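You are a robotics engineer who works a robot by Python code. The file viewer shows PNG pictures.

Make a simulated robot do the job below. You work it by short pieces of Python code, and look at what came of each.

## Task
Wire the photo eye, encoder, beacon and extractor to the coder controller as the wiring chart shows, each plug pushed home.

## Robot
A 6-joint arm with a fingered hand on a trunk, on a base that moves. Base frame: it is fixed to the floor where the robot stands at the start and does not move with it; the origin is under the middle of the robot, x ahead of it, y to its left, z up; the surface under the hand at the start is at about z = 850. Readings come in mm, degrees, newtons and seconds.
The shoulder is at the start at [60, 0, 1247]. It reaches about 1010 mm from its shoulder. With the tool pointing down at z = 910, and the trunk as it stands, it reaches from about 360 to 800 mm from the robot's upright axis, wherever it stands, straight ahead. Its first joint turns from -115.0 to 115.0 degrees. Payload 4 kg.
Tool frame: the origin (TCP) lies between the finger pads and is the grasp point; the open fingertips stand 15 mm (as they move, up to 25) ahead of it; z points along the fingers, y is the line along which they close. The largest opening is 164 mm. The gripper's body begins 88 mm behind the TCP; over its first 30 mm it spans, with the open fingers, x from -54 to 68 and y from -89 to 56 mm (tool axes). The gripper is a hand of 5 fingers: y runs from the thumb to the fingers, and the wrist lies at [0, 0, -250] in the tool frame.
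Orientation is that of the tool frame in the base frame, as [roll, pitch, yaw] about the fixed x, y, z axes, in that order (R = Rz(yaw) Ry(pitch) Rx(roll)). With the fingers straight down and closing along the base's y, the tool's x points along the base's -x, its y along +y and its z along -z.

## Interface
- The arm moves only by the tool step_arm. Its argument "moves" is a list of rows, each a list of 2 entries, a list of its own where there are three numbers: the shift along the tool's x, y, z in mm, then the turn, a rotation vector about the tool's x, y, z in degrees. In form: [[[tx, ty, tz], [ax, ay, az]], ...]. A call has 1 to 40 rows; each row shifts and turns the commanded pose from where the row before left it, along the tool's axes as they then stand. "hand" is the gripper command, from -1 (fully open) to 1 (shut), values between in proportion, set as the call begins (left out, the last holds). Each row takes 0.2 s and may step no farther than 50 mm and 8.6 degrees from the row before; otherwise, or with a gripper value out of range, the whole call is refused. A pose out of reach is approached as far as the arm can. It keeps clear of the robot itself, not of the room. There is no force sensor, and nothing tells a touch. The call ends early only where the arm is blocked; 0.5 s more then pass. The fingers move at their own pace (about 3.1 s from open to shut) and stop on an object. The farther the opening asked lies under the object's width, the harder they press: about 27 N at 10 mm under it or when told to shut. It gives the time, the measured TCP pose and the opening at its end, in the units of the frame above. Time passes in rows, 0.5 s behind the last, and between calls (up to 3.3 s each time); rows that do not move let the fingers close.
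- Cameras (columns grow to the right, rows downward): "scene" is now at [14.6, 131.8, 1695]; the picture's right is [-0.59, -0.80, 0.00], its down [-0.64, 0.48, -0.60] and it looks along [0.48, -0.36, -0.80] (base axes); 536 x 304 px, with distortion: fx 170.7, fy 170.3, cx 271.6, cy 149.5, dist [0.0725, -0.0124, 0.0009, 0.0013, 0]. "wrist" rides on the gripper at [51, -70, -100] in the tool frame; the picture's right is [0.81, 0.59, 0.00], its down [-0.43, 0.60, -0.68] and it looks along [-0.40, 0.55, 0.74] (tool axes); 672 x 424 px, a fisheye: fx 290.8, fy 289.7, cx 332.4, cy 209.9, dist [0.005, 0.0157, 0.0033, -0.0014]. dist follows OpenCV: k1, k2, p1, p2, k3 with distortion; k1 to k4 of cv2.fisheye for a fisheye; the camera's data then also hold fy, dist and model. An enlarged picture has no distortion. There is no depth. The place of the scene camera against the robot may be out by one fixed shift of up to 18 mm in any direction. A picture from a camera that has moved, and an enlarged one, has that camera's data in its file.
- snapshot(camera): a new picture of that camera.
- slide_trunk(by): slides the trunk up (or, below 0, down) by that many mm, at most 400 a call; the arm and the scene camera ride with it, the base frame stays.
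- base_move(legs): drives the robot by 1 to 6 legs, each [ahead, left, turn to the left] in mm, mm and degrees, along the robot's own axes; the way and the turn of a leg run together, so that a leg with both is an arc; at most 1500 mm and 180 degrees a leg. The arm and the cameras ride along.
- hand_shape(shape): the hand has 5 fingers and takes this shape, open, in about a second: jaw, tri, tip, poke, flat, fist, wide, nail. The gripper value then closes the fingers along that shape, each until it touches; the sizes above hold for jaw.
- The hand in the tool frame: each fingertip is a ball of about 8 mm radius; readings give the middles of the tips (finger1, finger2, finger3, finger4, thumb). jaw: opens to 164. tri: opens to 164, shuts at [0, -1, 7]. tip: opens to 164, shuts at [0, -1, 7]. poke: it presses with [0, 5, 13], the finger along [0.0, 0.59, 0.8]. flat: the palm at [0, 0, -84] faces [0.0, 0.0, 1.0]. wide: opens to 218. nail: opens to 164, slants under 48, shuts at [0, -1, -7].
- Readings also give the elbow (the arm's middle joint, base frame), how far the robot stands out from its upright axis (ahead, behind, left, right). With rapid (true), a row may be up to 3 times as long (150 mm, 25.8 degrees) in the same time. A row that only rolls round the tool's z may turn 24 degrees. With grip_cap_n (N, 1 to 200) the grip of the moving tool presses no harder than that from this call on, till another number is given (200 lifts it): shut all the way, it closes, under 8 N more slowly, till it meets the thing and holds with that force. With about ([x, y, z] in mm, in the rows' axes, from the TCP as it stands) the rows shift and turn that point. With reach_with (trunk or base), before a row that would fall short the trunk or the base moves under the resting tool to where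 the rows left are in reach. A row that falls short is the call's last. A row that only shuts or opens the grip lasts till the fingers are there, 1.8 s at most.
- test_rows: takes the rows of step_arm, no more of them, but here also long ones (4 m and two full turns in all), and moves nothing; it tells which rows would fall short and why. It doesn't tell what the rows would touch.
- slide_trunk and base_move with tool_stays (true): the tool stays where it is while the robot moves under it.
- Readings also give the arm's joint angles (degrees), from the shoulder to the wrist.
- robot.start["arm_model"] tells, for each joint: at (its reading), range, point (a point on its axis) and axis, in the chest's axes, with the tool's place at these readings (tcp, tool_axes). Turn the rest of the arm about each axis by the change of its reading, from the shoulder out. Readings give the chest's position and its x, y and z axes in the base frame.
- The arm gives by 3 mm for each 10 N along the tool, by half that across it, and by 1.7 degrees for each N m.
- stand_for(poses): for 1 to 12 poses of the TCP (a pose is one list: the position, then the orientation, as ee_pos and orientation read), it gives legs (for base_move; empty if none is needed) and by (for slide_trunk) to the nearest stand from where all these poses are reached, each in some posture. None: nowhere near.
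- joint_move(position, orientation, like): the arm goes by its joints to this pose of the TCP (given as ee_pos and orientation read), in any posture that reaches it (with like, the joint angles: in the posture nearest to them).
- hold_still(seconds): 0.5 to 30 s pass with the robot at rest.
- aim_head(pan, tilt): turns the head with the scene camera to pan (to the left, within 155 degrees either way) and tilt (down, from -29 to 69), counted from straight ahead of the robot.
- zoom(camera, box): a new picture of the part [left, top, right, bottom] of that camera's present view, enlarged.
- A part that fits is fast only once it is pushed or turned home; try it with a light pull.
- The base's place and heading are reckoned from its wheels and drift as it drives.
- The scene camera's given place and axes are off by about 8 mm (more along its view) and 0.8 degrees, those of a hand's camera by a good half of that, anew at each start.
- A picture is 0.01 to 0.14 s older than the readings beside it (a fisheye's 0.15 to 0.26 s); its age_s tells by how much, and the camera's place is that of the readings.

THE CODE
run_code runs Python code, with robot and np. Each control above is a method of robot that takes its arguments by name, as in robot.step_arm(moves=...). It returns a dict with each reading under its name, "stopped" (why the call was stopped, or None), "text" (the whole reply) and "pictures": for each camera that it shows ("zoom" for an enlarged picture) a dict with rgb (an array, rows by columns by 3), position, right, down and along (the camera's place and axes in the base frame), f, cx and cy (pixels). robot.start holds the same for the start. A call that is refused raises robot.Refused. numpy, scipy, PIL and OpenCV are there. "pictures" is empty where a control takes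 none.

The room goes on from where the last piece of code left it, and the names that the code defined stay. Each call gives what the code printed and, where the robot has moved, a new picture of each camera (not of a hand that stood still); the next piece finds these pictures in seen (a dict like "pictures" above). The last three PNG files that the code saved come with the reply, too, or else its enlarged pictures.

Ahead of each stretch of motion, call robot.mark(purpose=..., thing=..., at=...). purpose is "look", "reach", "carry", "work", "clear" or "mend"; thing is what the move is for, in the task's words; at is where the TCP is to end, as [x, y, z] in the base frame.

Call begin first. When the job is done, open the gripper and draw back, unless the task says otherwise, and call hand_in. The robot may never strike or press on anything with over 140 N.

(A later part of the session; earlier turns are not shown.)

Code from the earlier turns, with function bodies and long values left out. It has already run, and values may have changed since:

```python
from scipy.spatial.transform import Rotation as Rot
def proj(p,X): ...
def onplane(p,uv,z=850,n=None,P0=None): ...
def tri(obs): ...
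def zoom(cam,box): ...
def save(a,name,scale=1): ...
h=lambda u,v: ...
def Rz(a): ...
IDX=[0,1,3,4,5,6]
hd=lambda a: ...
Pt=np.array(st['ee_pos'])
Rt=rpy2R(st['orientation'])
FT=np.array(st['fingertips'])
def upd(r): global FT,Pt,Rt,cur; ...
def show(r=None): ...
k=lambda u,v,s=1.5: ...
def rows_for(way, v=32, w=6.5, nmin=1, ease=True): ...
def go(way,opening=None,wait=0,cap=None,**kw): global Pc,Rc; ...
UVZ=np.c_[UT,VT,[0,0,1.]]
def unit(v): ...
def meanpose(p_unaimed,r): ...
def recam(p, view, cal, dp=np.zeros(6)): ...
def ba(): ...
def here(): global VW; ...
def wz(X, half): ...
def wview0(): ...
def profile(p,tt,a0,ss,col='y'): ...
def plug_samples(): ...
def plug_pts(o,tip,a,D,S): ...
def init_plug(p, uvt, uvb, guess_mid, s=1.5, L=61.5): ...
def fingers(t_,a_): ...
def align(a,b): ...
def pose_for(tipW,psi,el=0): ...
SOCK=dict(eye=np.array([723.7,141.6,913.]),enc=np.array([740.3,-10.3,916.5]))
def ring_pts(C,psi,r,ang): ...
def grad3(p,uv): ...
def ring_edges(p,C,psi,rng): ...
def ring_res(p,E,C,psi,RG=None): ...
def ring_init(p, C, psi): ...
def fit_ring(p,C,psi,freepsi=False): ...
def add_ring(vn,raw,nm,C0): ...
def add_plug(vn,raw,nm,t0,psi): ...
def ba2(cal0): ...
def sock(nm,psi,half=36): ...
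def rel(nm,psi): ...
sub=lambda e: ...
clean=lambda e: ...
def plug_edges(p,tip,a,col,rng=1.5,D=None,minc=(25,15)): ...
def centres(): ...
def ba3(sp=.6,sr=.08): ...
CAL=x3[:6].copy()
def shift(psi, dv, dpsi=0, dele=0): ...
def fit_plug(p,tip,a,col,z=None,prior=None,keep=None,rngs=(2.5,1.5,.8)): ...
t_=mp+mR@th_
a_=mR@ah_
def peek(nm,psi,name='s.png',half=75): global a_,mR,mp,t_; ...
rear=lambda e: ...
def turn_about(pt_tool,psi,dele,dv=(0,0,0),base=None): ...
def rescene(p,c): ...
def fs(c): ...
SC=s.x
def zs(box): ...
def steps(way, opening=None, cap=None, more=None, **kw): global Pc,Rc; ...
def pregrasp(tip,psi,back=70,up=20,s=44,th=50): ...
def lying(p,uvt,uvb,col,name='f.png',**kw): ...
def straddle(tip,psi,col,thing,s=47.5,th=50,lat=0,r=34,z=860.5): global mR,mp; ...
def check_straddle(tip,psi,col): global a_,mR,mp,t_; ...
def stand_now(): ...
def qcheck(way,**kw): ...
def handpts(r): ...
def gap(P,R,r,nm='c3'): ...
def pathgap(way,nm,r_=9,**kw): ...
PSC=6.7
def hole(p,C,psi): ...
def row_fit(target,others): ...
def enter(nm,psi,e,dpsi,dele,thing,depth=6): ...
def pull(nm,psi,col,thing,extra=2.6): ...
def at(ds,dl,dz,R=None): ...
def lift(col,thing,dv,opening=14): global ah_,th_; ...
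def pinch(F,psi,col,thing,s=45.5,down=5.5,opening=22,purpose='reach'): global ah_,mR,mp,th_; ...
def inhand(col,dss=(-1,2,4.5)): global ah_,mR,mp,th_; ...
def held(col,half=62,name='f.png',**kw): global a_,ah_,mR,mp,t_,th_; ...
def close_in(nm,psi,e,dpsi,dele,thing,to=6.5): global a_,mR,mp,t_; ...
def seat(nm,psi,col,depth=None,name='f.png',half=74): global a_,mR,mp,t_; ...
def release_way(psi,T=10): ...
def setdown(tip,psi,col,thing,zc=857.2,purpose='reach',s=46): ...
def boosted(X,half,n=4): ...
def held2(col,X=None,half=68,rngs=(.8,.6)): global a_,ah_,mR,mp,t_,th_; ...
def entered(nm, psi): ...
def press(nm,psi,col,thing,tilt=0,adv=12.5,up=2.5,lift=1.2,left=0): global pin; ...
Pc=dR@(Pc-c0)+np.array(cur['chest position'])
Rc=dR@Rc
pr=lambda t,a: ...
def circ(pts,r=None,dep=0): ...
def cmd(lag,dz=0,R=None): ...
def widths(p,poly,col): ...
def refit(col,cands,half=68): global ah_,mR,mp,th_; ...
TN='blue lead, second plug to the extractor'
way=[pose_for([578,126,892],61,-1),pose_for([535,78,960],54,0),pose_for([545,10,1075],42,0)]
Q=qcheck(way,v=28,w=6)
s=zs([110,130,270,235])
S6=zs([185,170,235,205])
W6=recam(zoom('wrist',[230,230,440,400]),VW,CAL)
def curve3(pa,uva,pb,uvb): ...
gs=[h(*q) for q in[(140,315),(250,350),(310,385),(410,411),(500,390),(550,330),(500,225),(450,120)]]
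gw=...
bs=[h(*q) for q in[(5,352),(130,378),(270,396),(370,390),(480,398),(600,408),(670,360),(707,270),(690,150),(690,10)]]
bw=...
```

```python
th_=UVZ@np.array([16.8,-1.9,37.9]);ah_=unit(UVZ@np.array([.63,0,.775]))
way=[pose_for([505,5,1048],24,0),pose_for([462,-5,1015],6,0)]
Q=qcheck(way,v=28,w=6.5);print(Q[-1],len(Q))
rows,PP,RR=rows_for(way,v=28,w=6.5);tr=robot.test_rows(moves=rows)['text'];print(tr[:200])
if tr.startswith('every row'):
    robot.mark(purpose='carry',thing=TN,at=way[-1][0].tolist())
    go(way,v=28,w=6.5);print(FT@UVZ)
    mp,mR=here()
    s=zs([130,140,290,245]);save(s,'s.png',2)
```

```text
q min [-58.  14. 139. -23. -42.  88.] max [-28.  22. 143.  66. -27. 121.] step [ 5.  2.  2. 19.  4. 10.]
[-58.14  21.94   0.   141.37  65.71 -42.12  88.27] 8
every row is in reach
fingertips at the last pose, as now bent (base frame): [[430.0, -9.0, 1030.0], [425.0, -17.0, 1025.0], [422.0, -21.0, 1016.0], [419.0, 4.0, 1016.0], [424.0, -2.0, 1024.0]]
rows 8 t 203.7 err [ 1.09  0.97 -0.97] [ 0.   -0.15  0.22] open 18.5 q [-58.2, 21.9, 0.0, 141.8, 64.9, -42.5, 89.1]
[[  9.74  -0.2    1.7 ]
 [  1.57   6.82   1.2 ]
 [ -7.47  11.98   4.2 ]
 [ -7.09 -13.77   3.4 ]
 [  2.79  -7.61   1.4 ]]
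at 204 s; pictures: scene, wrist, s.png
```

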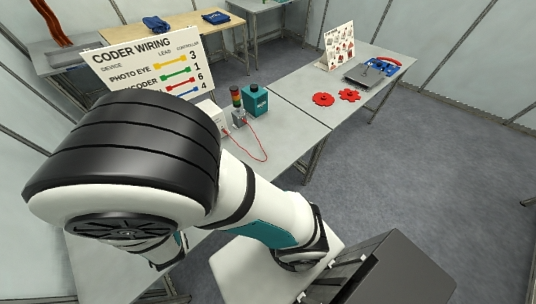

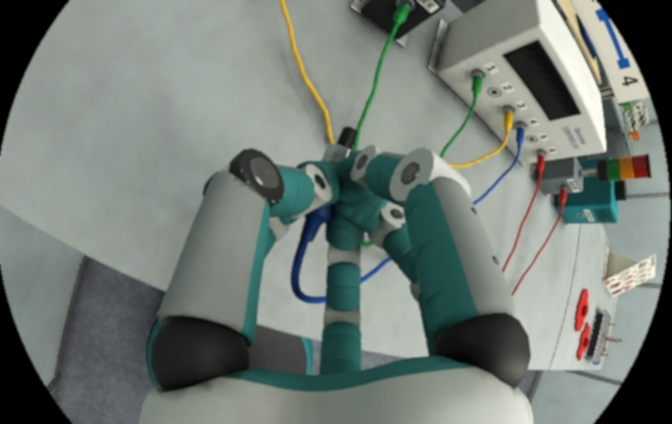

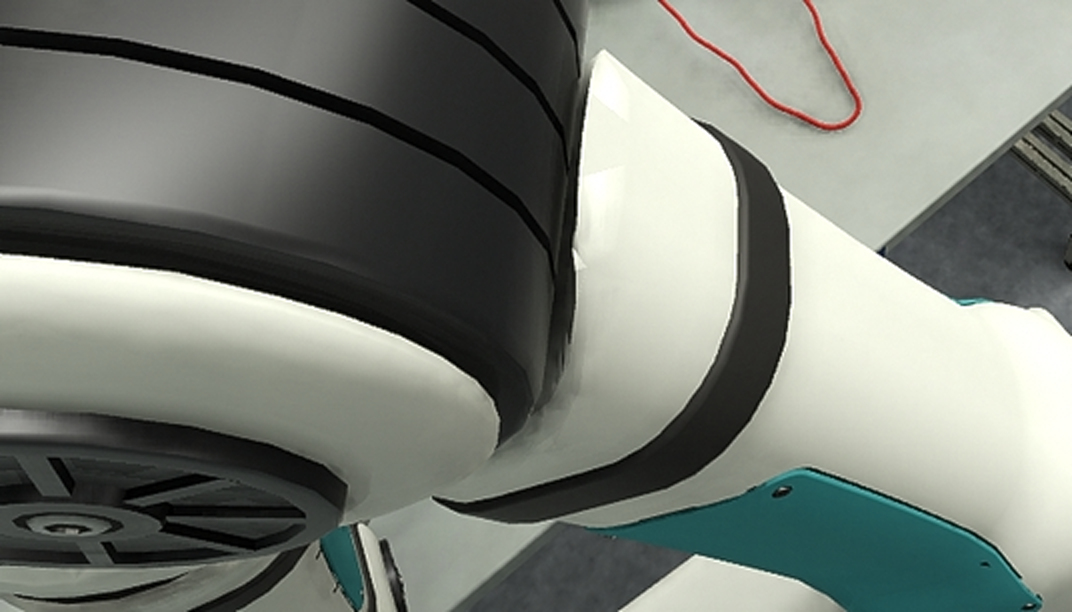

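```python
W7=recam(zoom('wrist',[280,190,440,320]),VW,CAL);save(W7,'s.png',1.5)
p=held('b',half=68,rngs=(1.5,.8))
print(onplane(recam(wview0(),VW,CAL),(365,243),853))
```

```text
tip [ 463.54   -3.99 1013.61] azel [7.21 1.8 ] 36 0.028 | in hand [17.59 -2.25 38.53] [ 0.65 -0.02  0.76] 49.2
[[-33.05  -1.49  18.1 ]
 [-38.88  -8.42  12.25]
 [-42.6  -13.53   3.45]
 [-42.53  12.22   4.23]
 [-37.7    5.99  13.02]]
[ 456.96 -140.69  853.  ]
at 204 s; pictures: s.png, f.png
```

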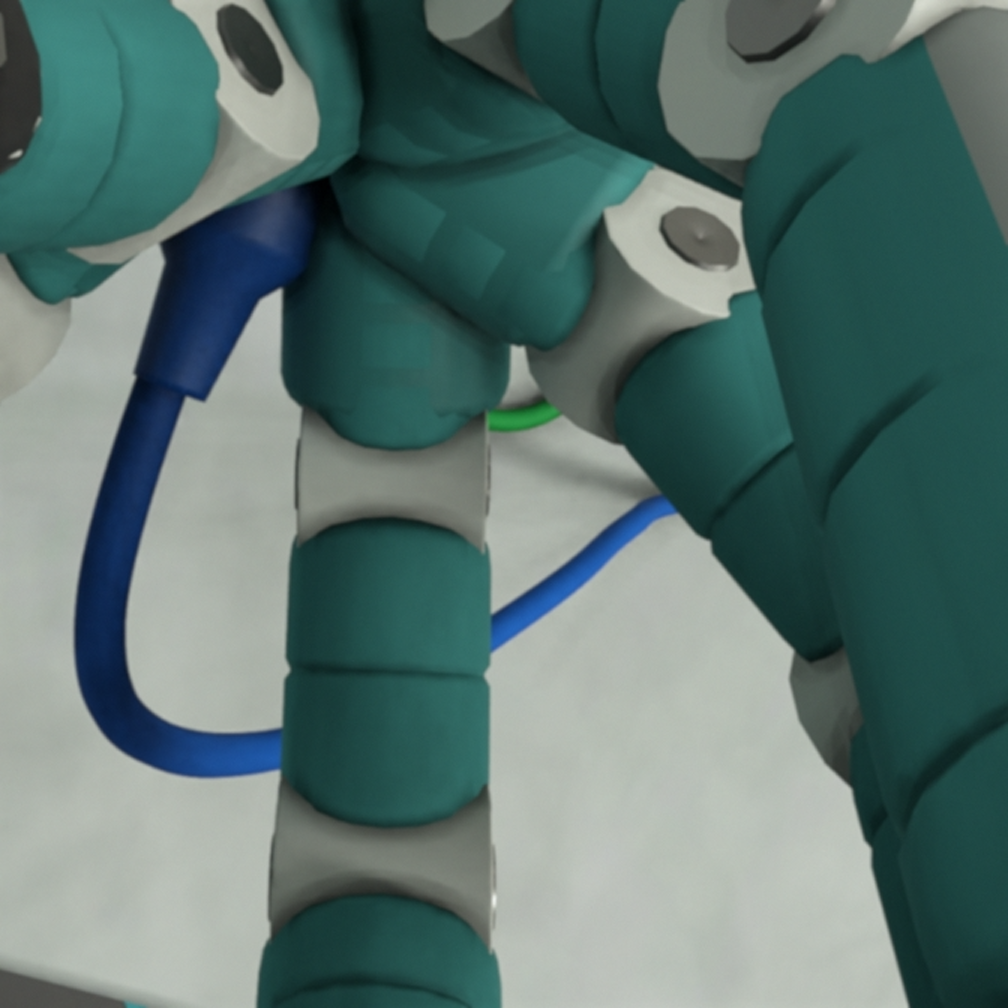

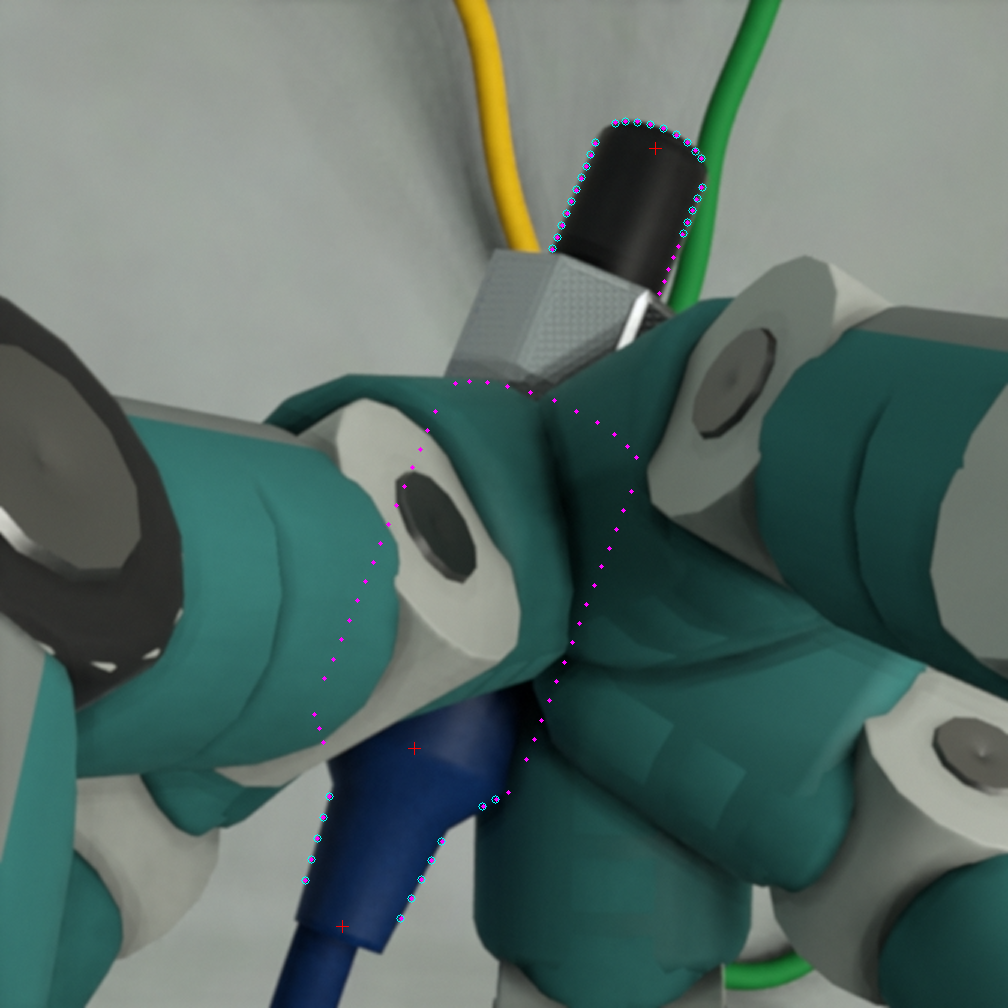

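```python
c0=np.array(cur['chest position']);s0=stand_now();e0=Pt-Pc
robot.mark(purpose='carry',thing=TN,at=(Pc+[0,-260,0]).tolist())
r=upd(robot.base_move(legs=[[0,-260,0]]));show()
s1=stand_now();print(s0,s1)
dR=Rz(s1[3]-s0[3]);Pc=dR@(Pc-c0)+np.array(cur['chest position']);Rc=dR@Rc
print('Pt-Pc',Pt-Pc,e0,np.degrees(Rot.from_matrix(Rt@Rc.T).as_rotvec()))
p=held('b',half=68,rngs=(1.5,.8))
w=robot.snapshot(camera='wrist')['pictures']['wrist'];save(w,'s.png',1.5)
```

```text
t : 206.0
stopped : None
ee_pos : [421.6, -275.1, 1023.9]
orientation : [-158.9, -47.7, -21.1]
opening : 18.5
fingertips : [[9.2, -3.2, 1.7], [3.6, 6.0, 1.2], [-3.4, 13.7, 4.2], [-11.0, -10.9, 3.4], [0.3, -8.1, 1.4]]
joint angles : [-58.2, 21.9, 0.0, 141.8, 64.9, -42.5, 89.1]
chest position : [1.1, -567.7, 1246.4]
robot x, y, heading : [-4.4, -571.9, 0.3]
(-0.2, -302.3, 1246.7, np.float64(-0.1088618500778896)) (1.1, -567.7, 1246.4, np.float64(0.017188733338262707))
Pt-Pc [-1.47  0.44 -1.67] [ 1.09  0.97 -0.97] [ 0.13 -0.2   0.24]
tip [ 460.32 -267.45 1016.6 ] azel [10.28  9.69] 38 0.08 | in hand [19.27 -3.39 35.29] [ 0.75 -0.07  0.66] 41.4
[[-29.49  -1.02  18.93]
 [-36.41  -7.65  13.98]
 [-41.54 -12.57   5.81]
 [-40.07  13.14   6.37]
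 [-34.4    6.68  14.47]]
at 206 s; pictures: scene, wrist, f.png, s.png
```

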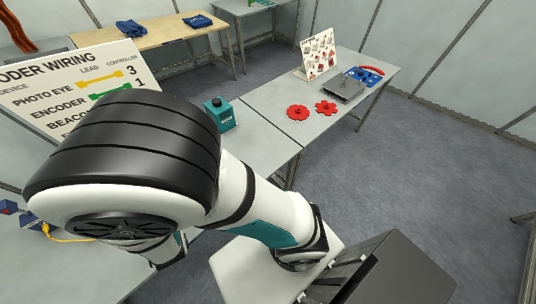

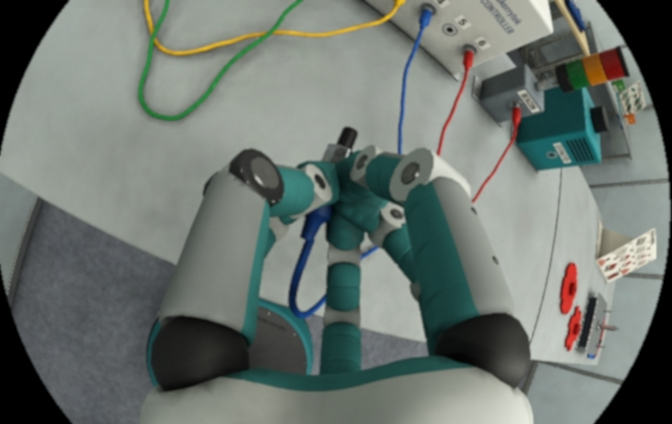

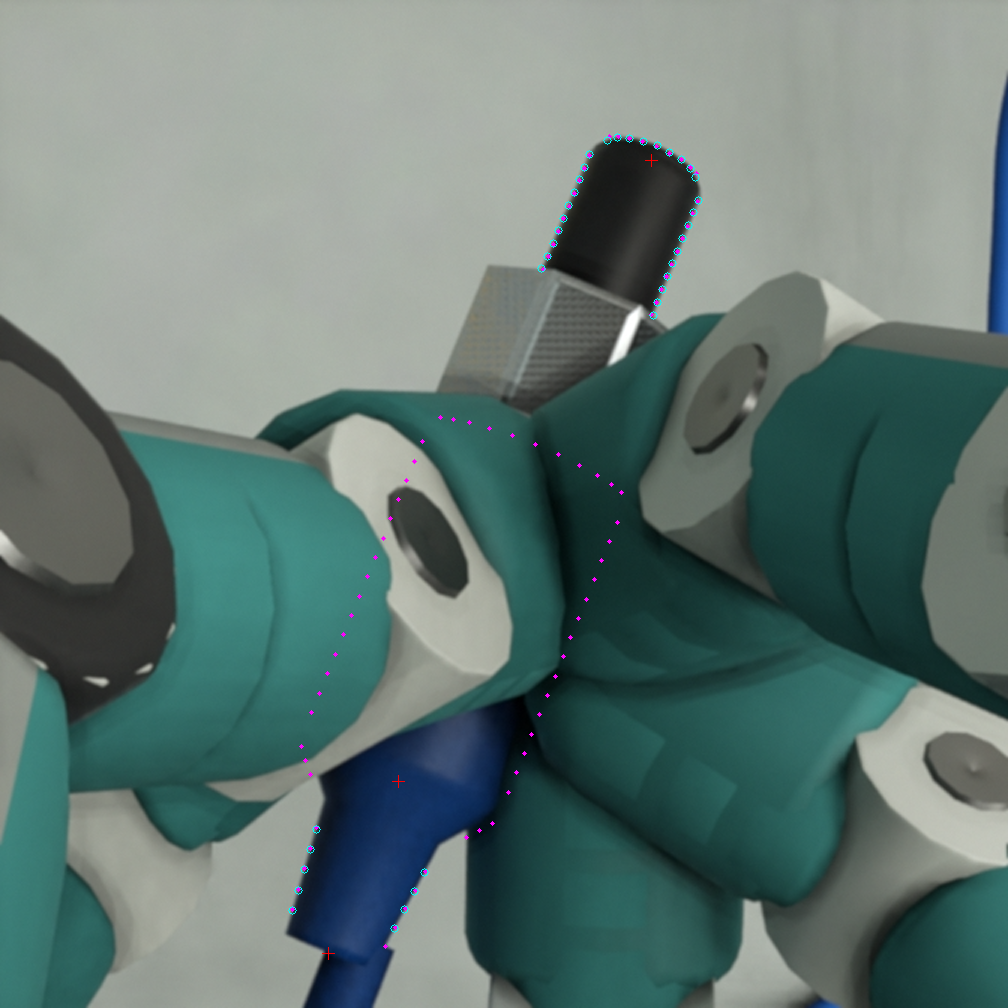

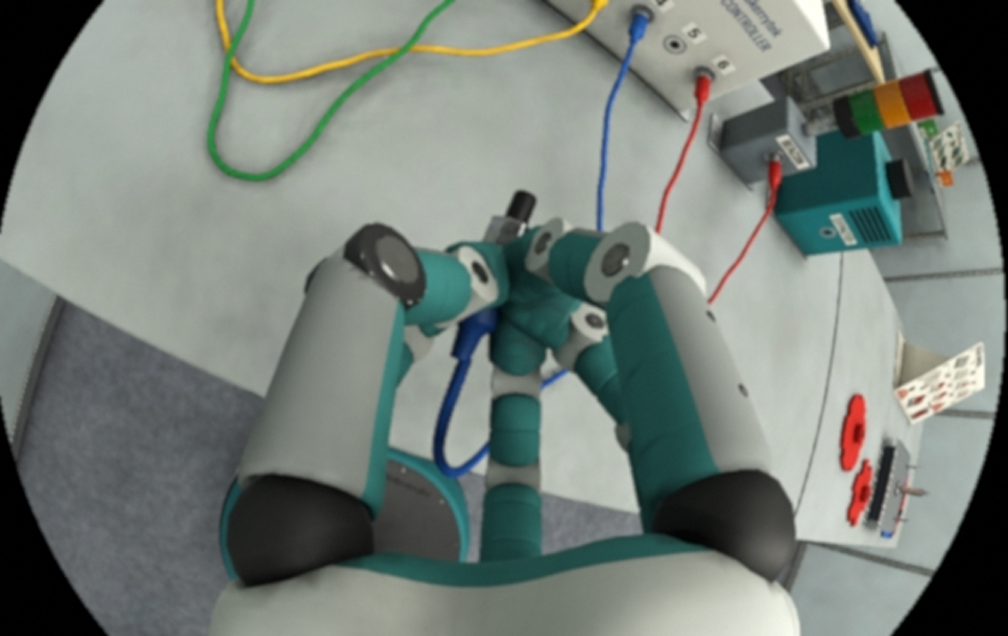

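```python
CANDS=[((u,v,z),(np.cos(np.radians(t)),dv,np.sin(np.radians(t)))) for u,z,t in[(17.5,38.5,49),(18.5,37,45),(19.3,35.5,41),(18,38,44)] for v,dv in[(-2.2,-.02),(-3.2,-.06)]]
p=refit('b',CANDS)
for nm in('c5','ext'):
    pe=wz(SOCK[nm],16);Ce,ps_,E,sd=fit_ring(pe,SOCK[nm],PSC);print(nm,Ce,Ce-SOCK[nm],len(E),round(sd,2),onplane(pe,proj(pe,Ce)[0],z=917.8))
s=robot.snapshot(camera='scene')['pictures']['scene'];u,v=proj(rescene(s,SC),SOCK['ext'])[0];S7=zs([u-26,v-22,u+26,v+14]);save(S7,'s.png',2)
Cs,ps_,E,sd=fit_ring(S7,SOCK['ext'],PSC);print('scene',Cs,len(E),sd,onplane(S7,proj(S7,Cs)[0],z=917.8))
print(tri([(pe,proj(pe,Ce)[0]),(S7,proj(S7,Cs)[0])]))
```

```text
tip [ 461.89 -268.47 1013.35] azel [7.31 2.16] 41 0.076 | in hand [17.64 -2.2  38.46] [ 0.66 -0.02  0.75] 48.9
[[-32.93  -1.48  18.2 ]
 [-38.78  -8.41  12.37]
 [-42.54 -13.52   3.59]
 [-42.49  12.23   4.39]
 [-37.6    6.    13.16]]
c5 [ 780.65 -352.88  918.57] [ 1.65 -2.09  0.69] 132 0.42 [ 782.03 -353.31  917.8 ]
ext [ 822.34 -710.71  918.4 ] [-0.76 -2.71  0.9 ] 132 0.21 [ 823.53 -712.01  917.8 ]
scene [ 821.36 -708.74  919.48] 132 0.09056757387858244 [ 823.1 -709.3  917.8]
(array([ 820.96, -708.81,  919.43]), array([0.34, 0.34]))
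at 206 s; pictures: f.png, s.png
```

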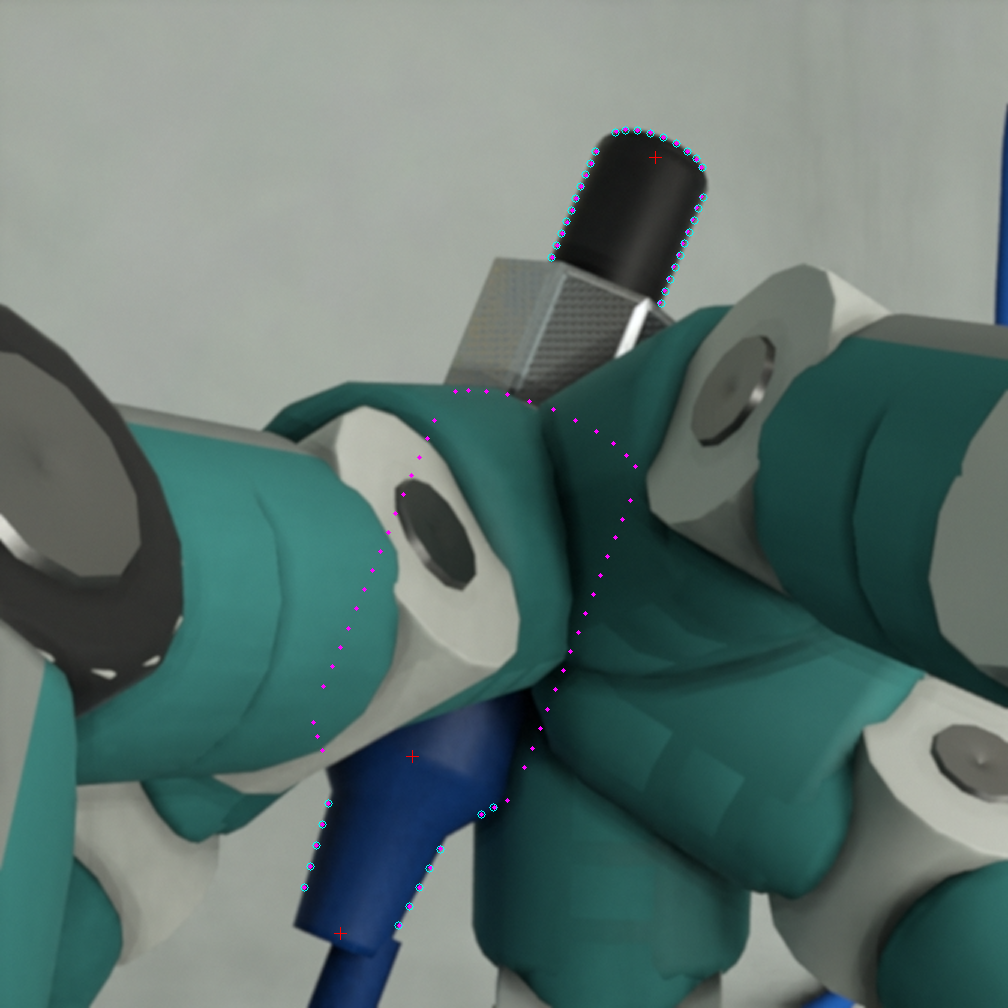

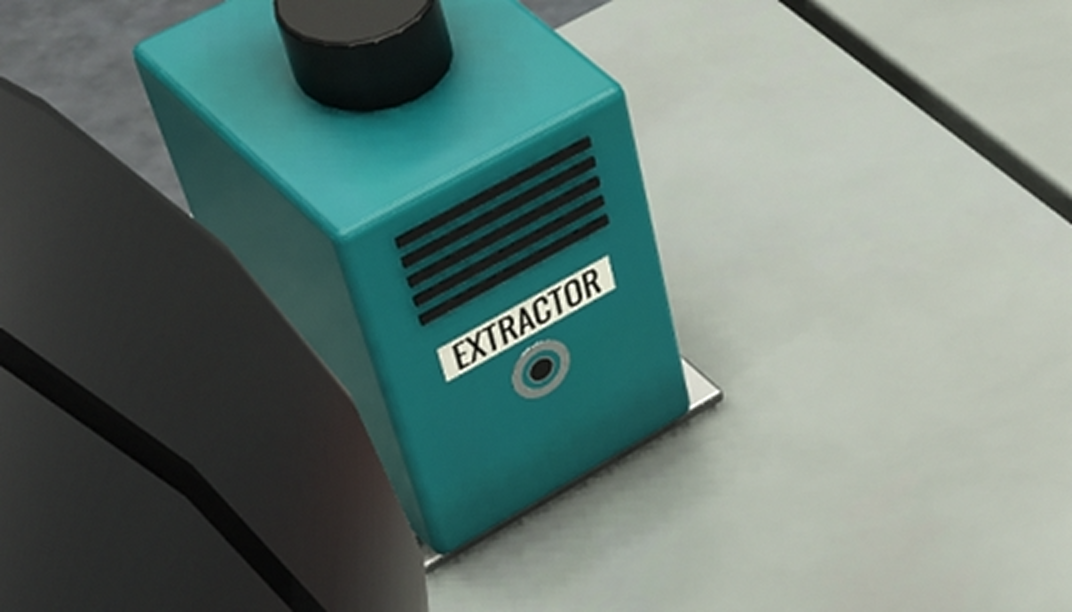

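```python
SOCK['ext']=np.array([823.,-710.5,917.9]);PB=6.7
Pe,Re=pose_for(SOCK['ext']-28*hd(PB)+[0,0,2],PB,0)
way=[pose_for([560,-375,1085],6,9),pose_for([655,-560,1135],4,16),pose_for([715,-700,1050],5,10),pose_for([765,-717,950],6.7,2),(Pe,Re)]
Q=qcheck(way,v=34,w=7);pathgap(way,'bea',v=34,w=7);print(Q[:,IDX].round())
rows,PP,RR=rows_for(way,v=34,w=7);print(robot.test_rows(moves=rows)['text'][:200])
```

```text
q min [-56.   9.  98. -48. -42.  88.] max [ 21.  53. 146.  64. -25. 137.] step [6. 5. 6. 8. 3. 4.]
least gap to the face 51.4
[[-56.  21. 142.  64. -42.  88.]
 [-53.  19. 143.  61. -42.  88.]
 [-48.  17. 144.  56. -41.  88.]
 [-43.  15. 145.  50. -41.  89.]
 [-38.  13. 146.  44. -40.  90.]
 [-32.  12. 146.  38. -39.  92.]
 [-27.  11. 146.  31. -38.  94.]
 [-21.  10. 146.  24. -38.  97.]
 [-15.   9. 146.  16. -37. 100.]
 [ -9.   9. 145.   8. -37. 104.]
 [ -4.  10. 144.   1. -37. 108.]
 [  1.  11. 142.  -6. -38. 111.]
 [  6.  13. 139. -14. -37. 115.]
 [ 11.  16. 136. -22. -36. 119.]
 [ 15.  20. 133. -29. -37. 123.]
 [ 19.  25. 129. -34. -37. 125.]
 [ 21.  29. 125. -37. -37. 126.]
 [ 21.  33. 121. -39. -35. 128.]
 [ 21.  38. 116. -41. -33. 129.]
 [ 21.  43. 111. -44. -31. 131.]
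 [ 20.  48. 105. -46. -28. 133.]
 [ 19.  51. 100. -47. -26. 136.]
 [ 19.  53.  98. -48. -25. 137.]]
every row is in reach
fingertips at the last pose, as now bent (base frame): [[764.0, -717.0, 937.0], [759.0, -725.0, 932.0], [756.0, -729.0, 924.0], [753.0, -704.0, 923.0], [759.0, -710.0, 932.0]]
at 206 s; pictures: scene, wrist
```

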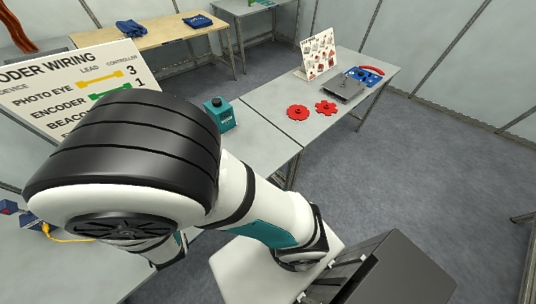

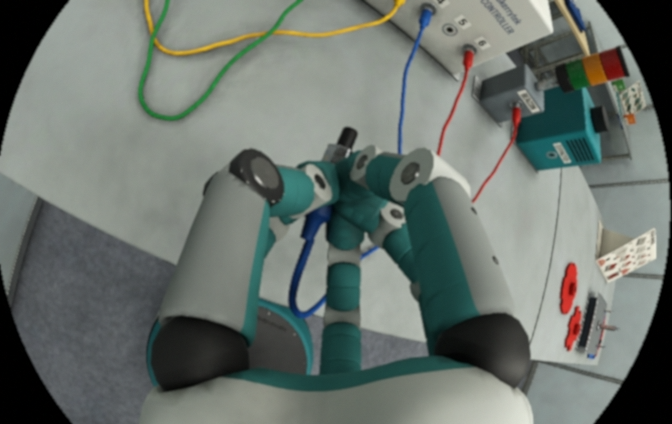

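```python
way=[pose_for([588,-372,1080],6,8),pose_for([678,-560,1128],4,14),pose_for([722,-700,1048],5,9),pose_for([766,-717,950],6.7,2),(Pe,Re)]
Q=qcheck(way,v=34,w=7);g=pathgap(way,'bea',v=34,w=7)
robot.mark(purpose='carry',thing=TN,at=Pe.tolist())
go(way,v=34,w=7,wait=1);print(FT@UVZ)
p=held('b',half=68,rngs=(1.5,.8));ps=sock('ext',PB);e=rel('ext',PB);save(ps,'s.png')
s=zs([110,110,250,215]);save(s,'a.png',2)
```

```text
q min [-56.  12.  98. -48. -42.  88.] max [ 21.  53. 142.  64. -25. 137.] step [5. 5. 5. 9. 2. 5.]
least gap to the face 51.4
rows 24 t 211.7 err [2.86 1.76 0.52] [-0.15 -0.17  0.22] open 18.2 q [18.3, 52.4, 0.0, 98.4, -47.2, -24.8, 136.0]
[[  9.74  -0.2    1.7 ]
 [  1.57   6.82   1.2 ]
 [ -7.72  11.47   4.3 ]
 [ -7.09 -13.77   3.4 ]
 [  2.79  -7.61   1.4 ]]
tip [ 799.02 -713.06  920.31] azel [6.19 1.46] 41 0.04 | in hand [18.39 -1.74 38.61] [ 0.67 -0.    0.74] 47.6
[[-33.09  -1.35  18.53]
 [-38.99  -8.37  12.86]
 [-42.99 -13.05   3.93]
 [-43.14  12.2    4.91]
 [-37.97   6.06  13.57]]
socket ext [ 823.12 -708.97  917.76] 132 0.43
tip - socket (along,left,up) [-24.41  -1.25   2.55] axis [-0.51  1.46]
at 212 s; pictures: scene, wrist, f.png, s.png, a.png
```

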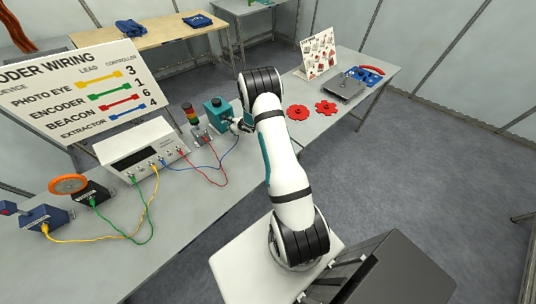

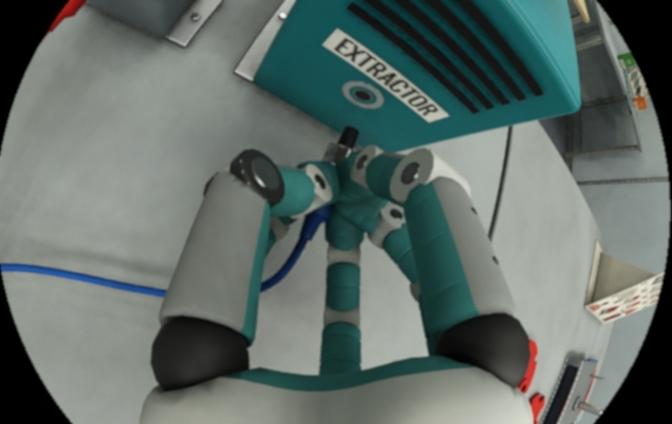

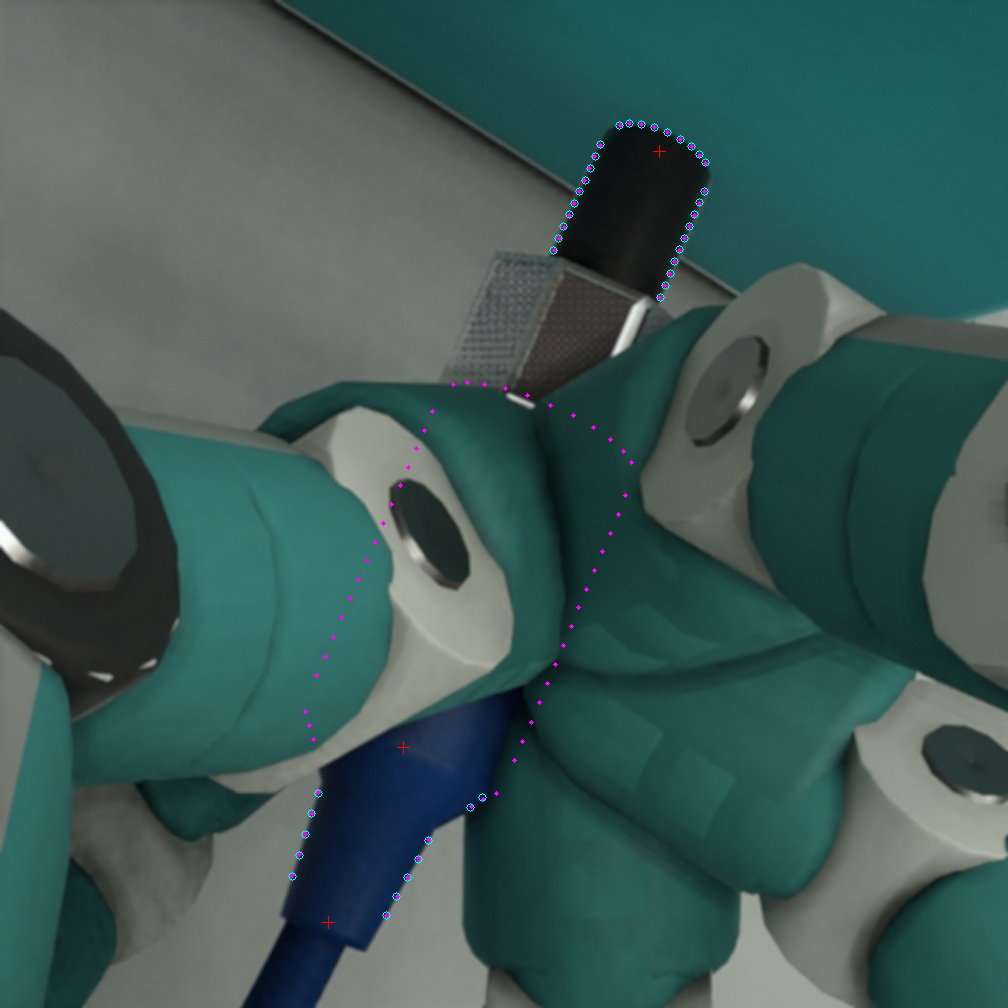

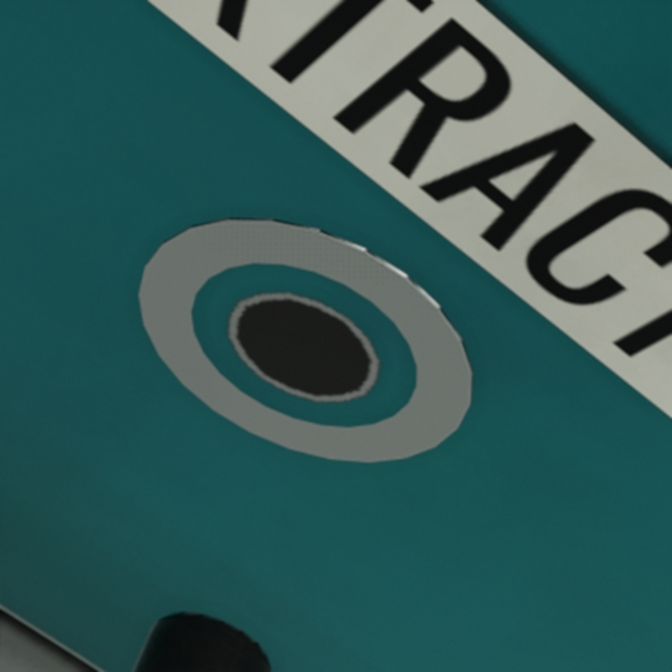

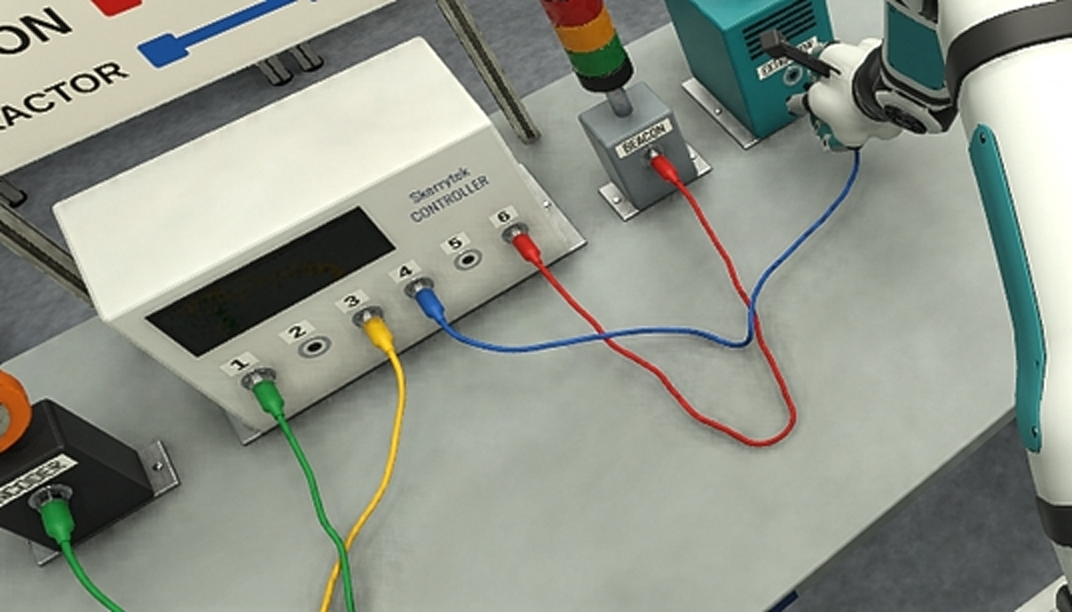

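```python
C,ps_,E,sd=fit_ring(ps,SOCK['ext'],PB,freepsi=True);print('free',C,round(ps_,2),len(E),round(sd,2))
B_=np.c_[hd(PB),hd(PB+90),[0,0,1]];print((mp-Pc)@B_)
e=close_in('ext',PB,e,.4,-1.2,TN,to=8)
p=held('b',half=68,rngs=(1.2,.8));ps=sock('ext',PB);e=rel('ext',PB);save(ps,'s.png');print((mp-Pc)@B_)
```

```text
free [ 823.06 -708.95  917.83] 6.9 132 0.39
[ 3.26  0.64 -0.13]
rows 5 t 213.1 err [1.62 2.16 0.41] [ 0.11 -0.23  0.44] open 18.0 q [17.7, 53.9, 0.0, 94.6, -53.4, -22.5, 142.5]
tip - socket (along,left,up) [-9.7   0.82 -0.31] axis [0.17 0.37]
tip [ 813.2  -709.69  917.32] azel [6.36 0.74] 41 0.05 | in hand [18.14 -1.36 38.53] [0.68 0.01 0.73] 47.2
[[-32.73  -1.35  18.86]
 [-38.28  -8.58  12.82]
 [-42.63 -13.07   4.27]
 [-41.73  12.84   3.64]
 [-37.71   6.04  13.97]]
socket ext [ 823.43 -710.04  917.41] 132 0.48
tip - socket (along,left,up) [-10.11   1.54  -0.1 ] axis [-0.34  0.74]
[ 1.54  1.21 -0.53]
at 213 s; pictures: scene, wrist, f.png, s.png
```

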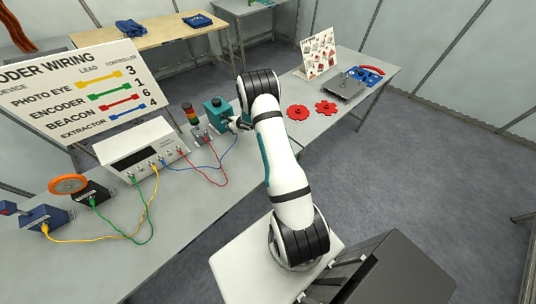

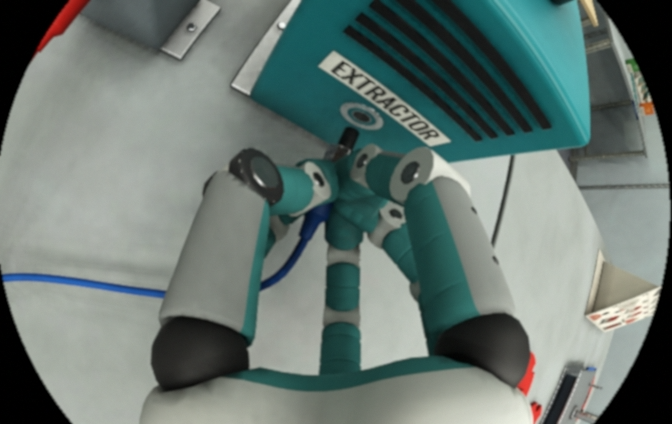

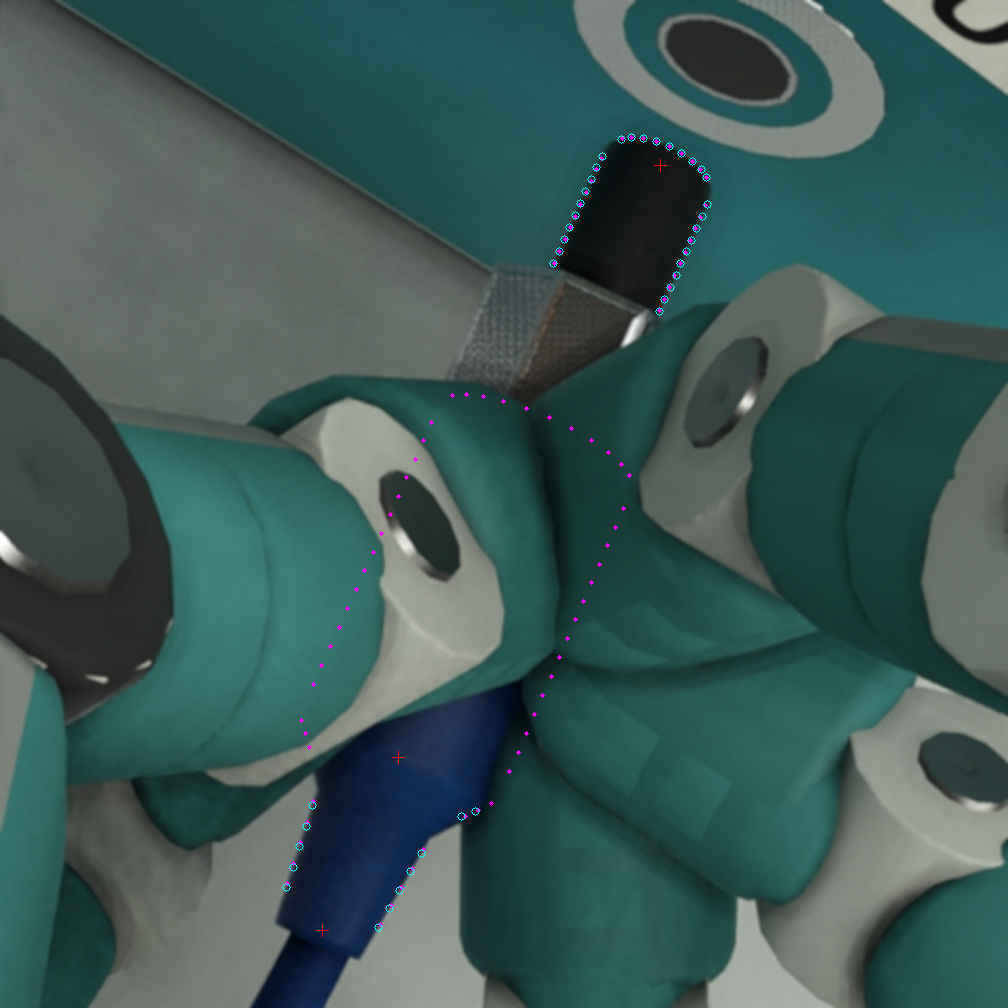

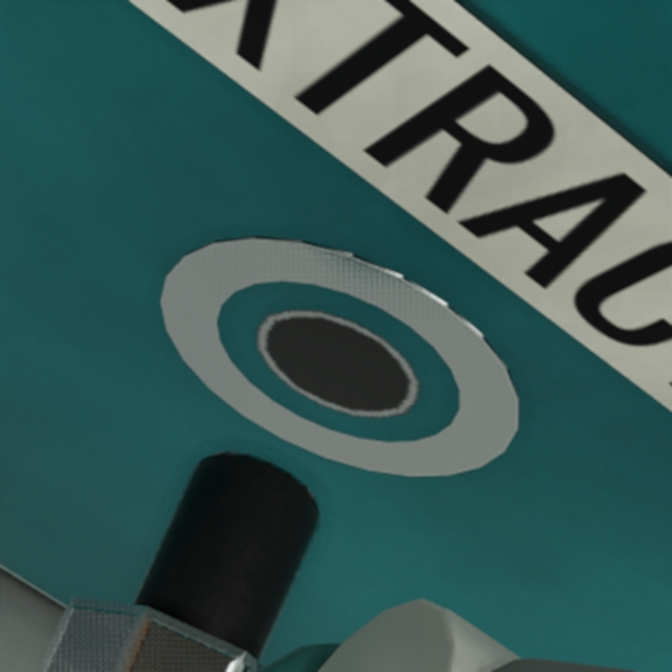

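```python
print(FT@UVZ)
p=enter('ext',PB,e+[0,.1,-.4],0.3,-.3,TN,depth=6);print(entered('ext',PB),(Pc-mp)@B_)
p=boosted(SOCK['ext']-4*hd(PB),26);save(p,'f.png',1.5)
```

```text
[[  9.74  -0.2    1.7 ]
 [  1.51   7.01   1.7 ]
 [ -7.72  11.47   4.3 ]
 [ -7.51 -14.43   5.5 ]
 [  2.79  -7.61   1.4 ]]
rows 8 t 215.2 err [-0.58  1.72 -1.1 ] [ 0.11 -0.2   0.2 ] open 17.5 q [17.1, 55.2, 0.0, 91.4, -57.1, -20.8, 146.8]
[[  9.74  -0.2    1.7 ]
 [  1.51   7.01   1.7 ]
 [ -7.72  11.47   4.3 ]
 [ -8.48 -13.69   5.  ]
 [  2.79  -7.61   1.4 ]]
tip - socket (along,left,up) [3.24 0.35 0.01] axis [-0.32  0.3 ]
True [ 1.19 -1.86  1.12]
at 215 s; pictures: scene, wrist, s.png, f.png
```

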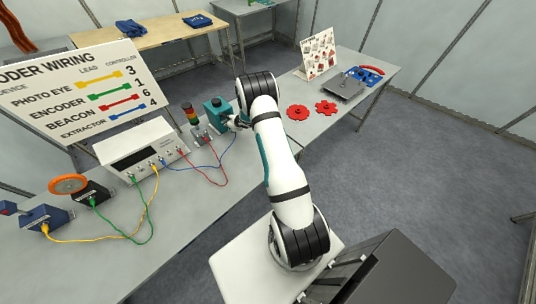

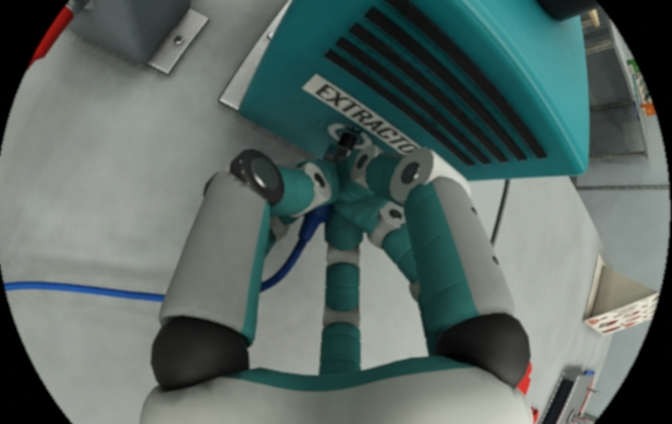

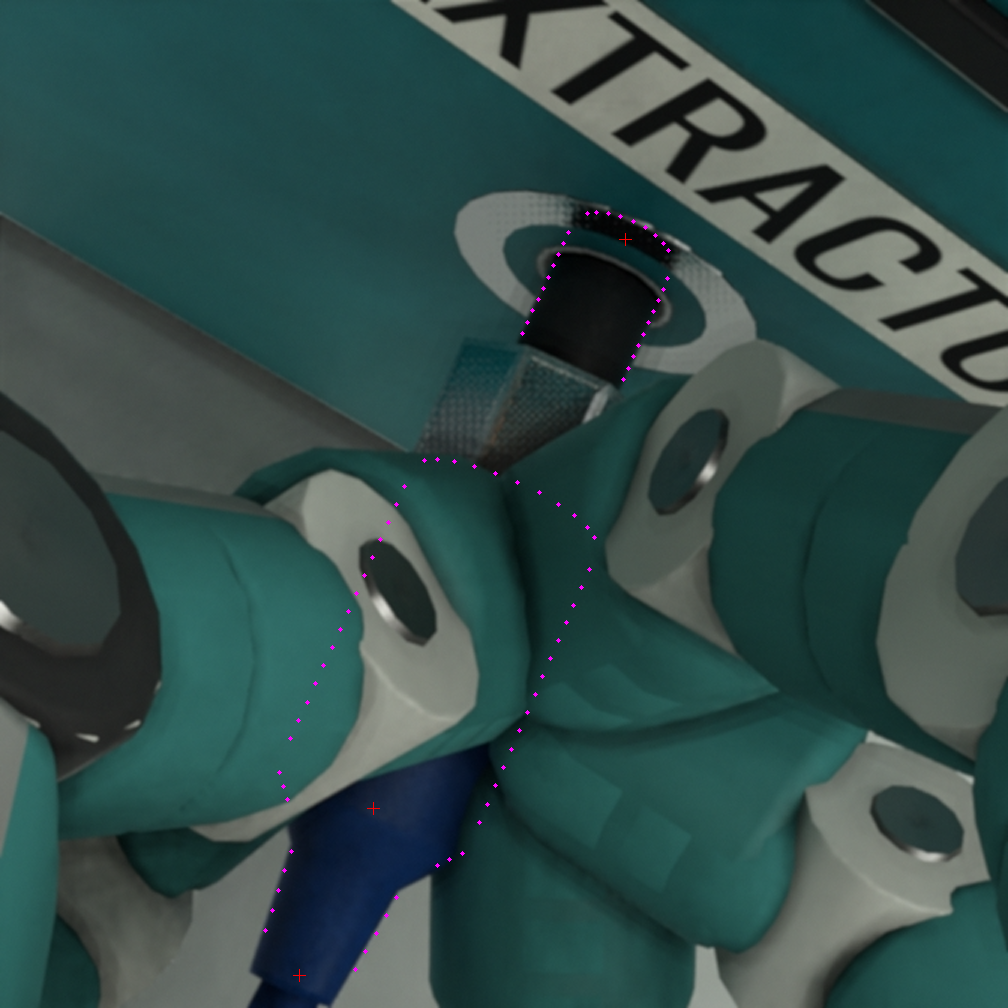

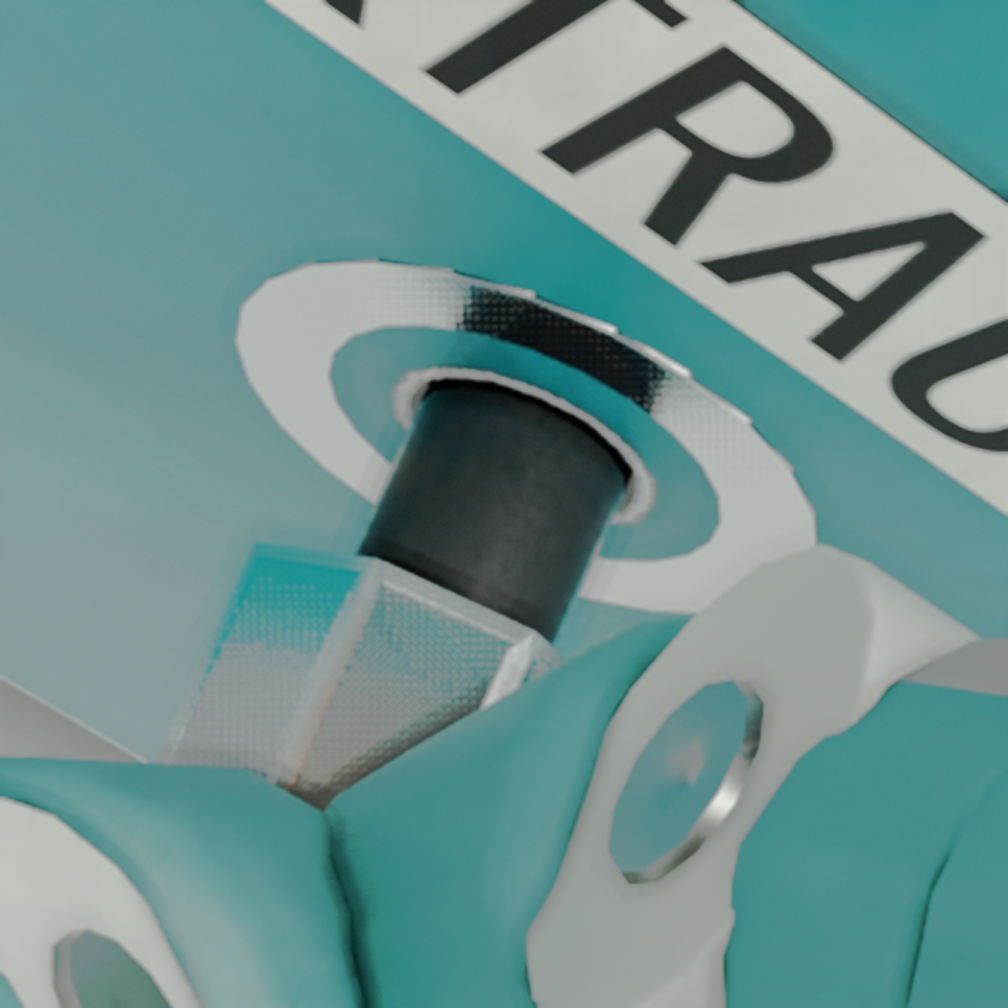

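```python
pin=(FT[2]+FT[3])/2
way=[turn_about(pin,PB,0,(15*b,0,.8*a)) for a,b in [(.6,.14),(1,.34),(1,.56),(1,.8),(1,1),(1,1)]]
robot.mark(purpose='work',thing=TN,at=way[-1][0].tolist());steps(way,opening=5);print(FT@UVZ)
H,e=seat('ext',PB,'b')
p=boosted(SOCK['ext']-4*hd(PB),26);save(p,'s.png',1.5);print((mp-Pc)@B_)
```

```text
rows 6 t 216.7 err [-4.97  2.67  0.6 ] [0.11 0.23 0.15] open 18.5 q [16.6, 56.2, 0.0, 88.7, -60.9, -19.5, 151.3]
[[  8.92   0.69   1.1 ]
 [  1.44   6.57   0.5 ]
 [ -7.72  11.47   4.3 ]
 [ -7.1  -14.08   3.6 ]
 [  2.35  -6.91   1.9 ]]
16 0.09 tip - socket (along,left,up) [ 8.65  0.8  -0.24] axis [-0.18  0.3 ]
rigid depth 13.9 lag 5.4
[[-28.34  -1.62  20.95]
 [-33.87  -7.5   15.9 ]
 [-37.35 -12.41   6.6 ]
 [-37.5   13.15   7.57]
 [-32.26   5.98  15.62]]
[-5.44  2.85  0.19]
at 217 s; pictures: scene, wrist, f.png, s.png
```

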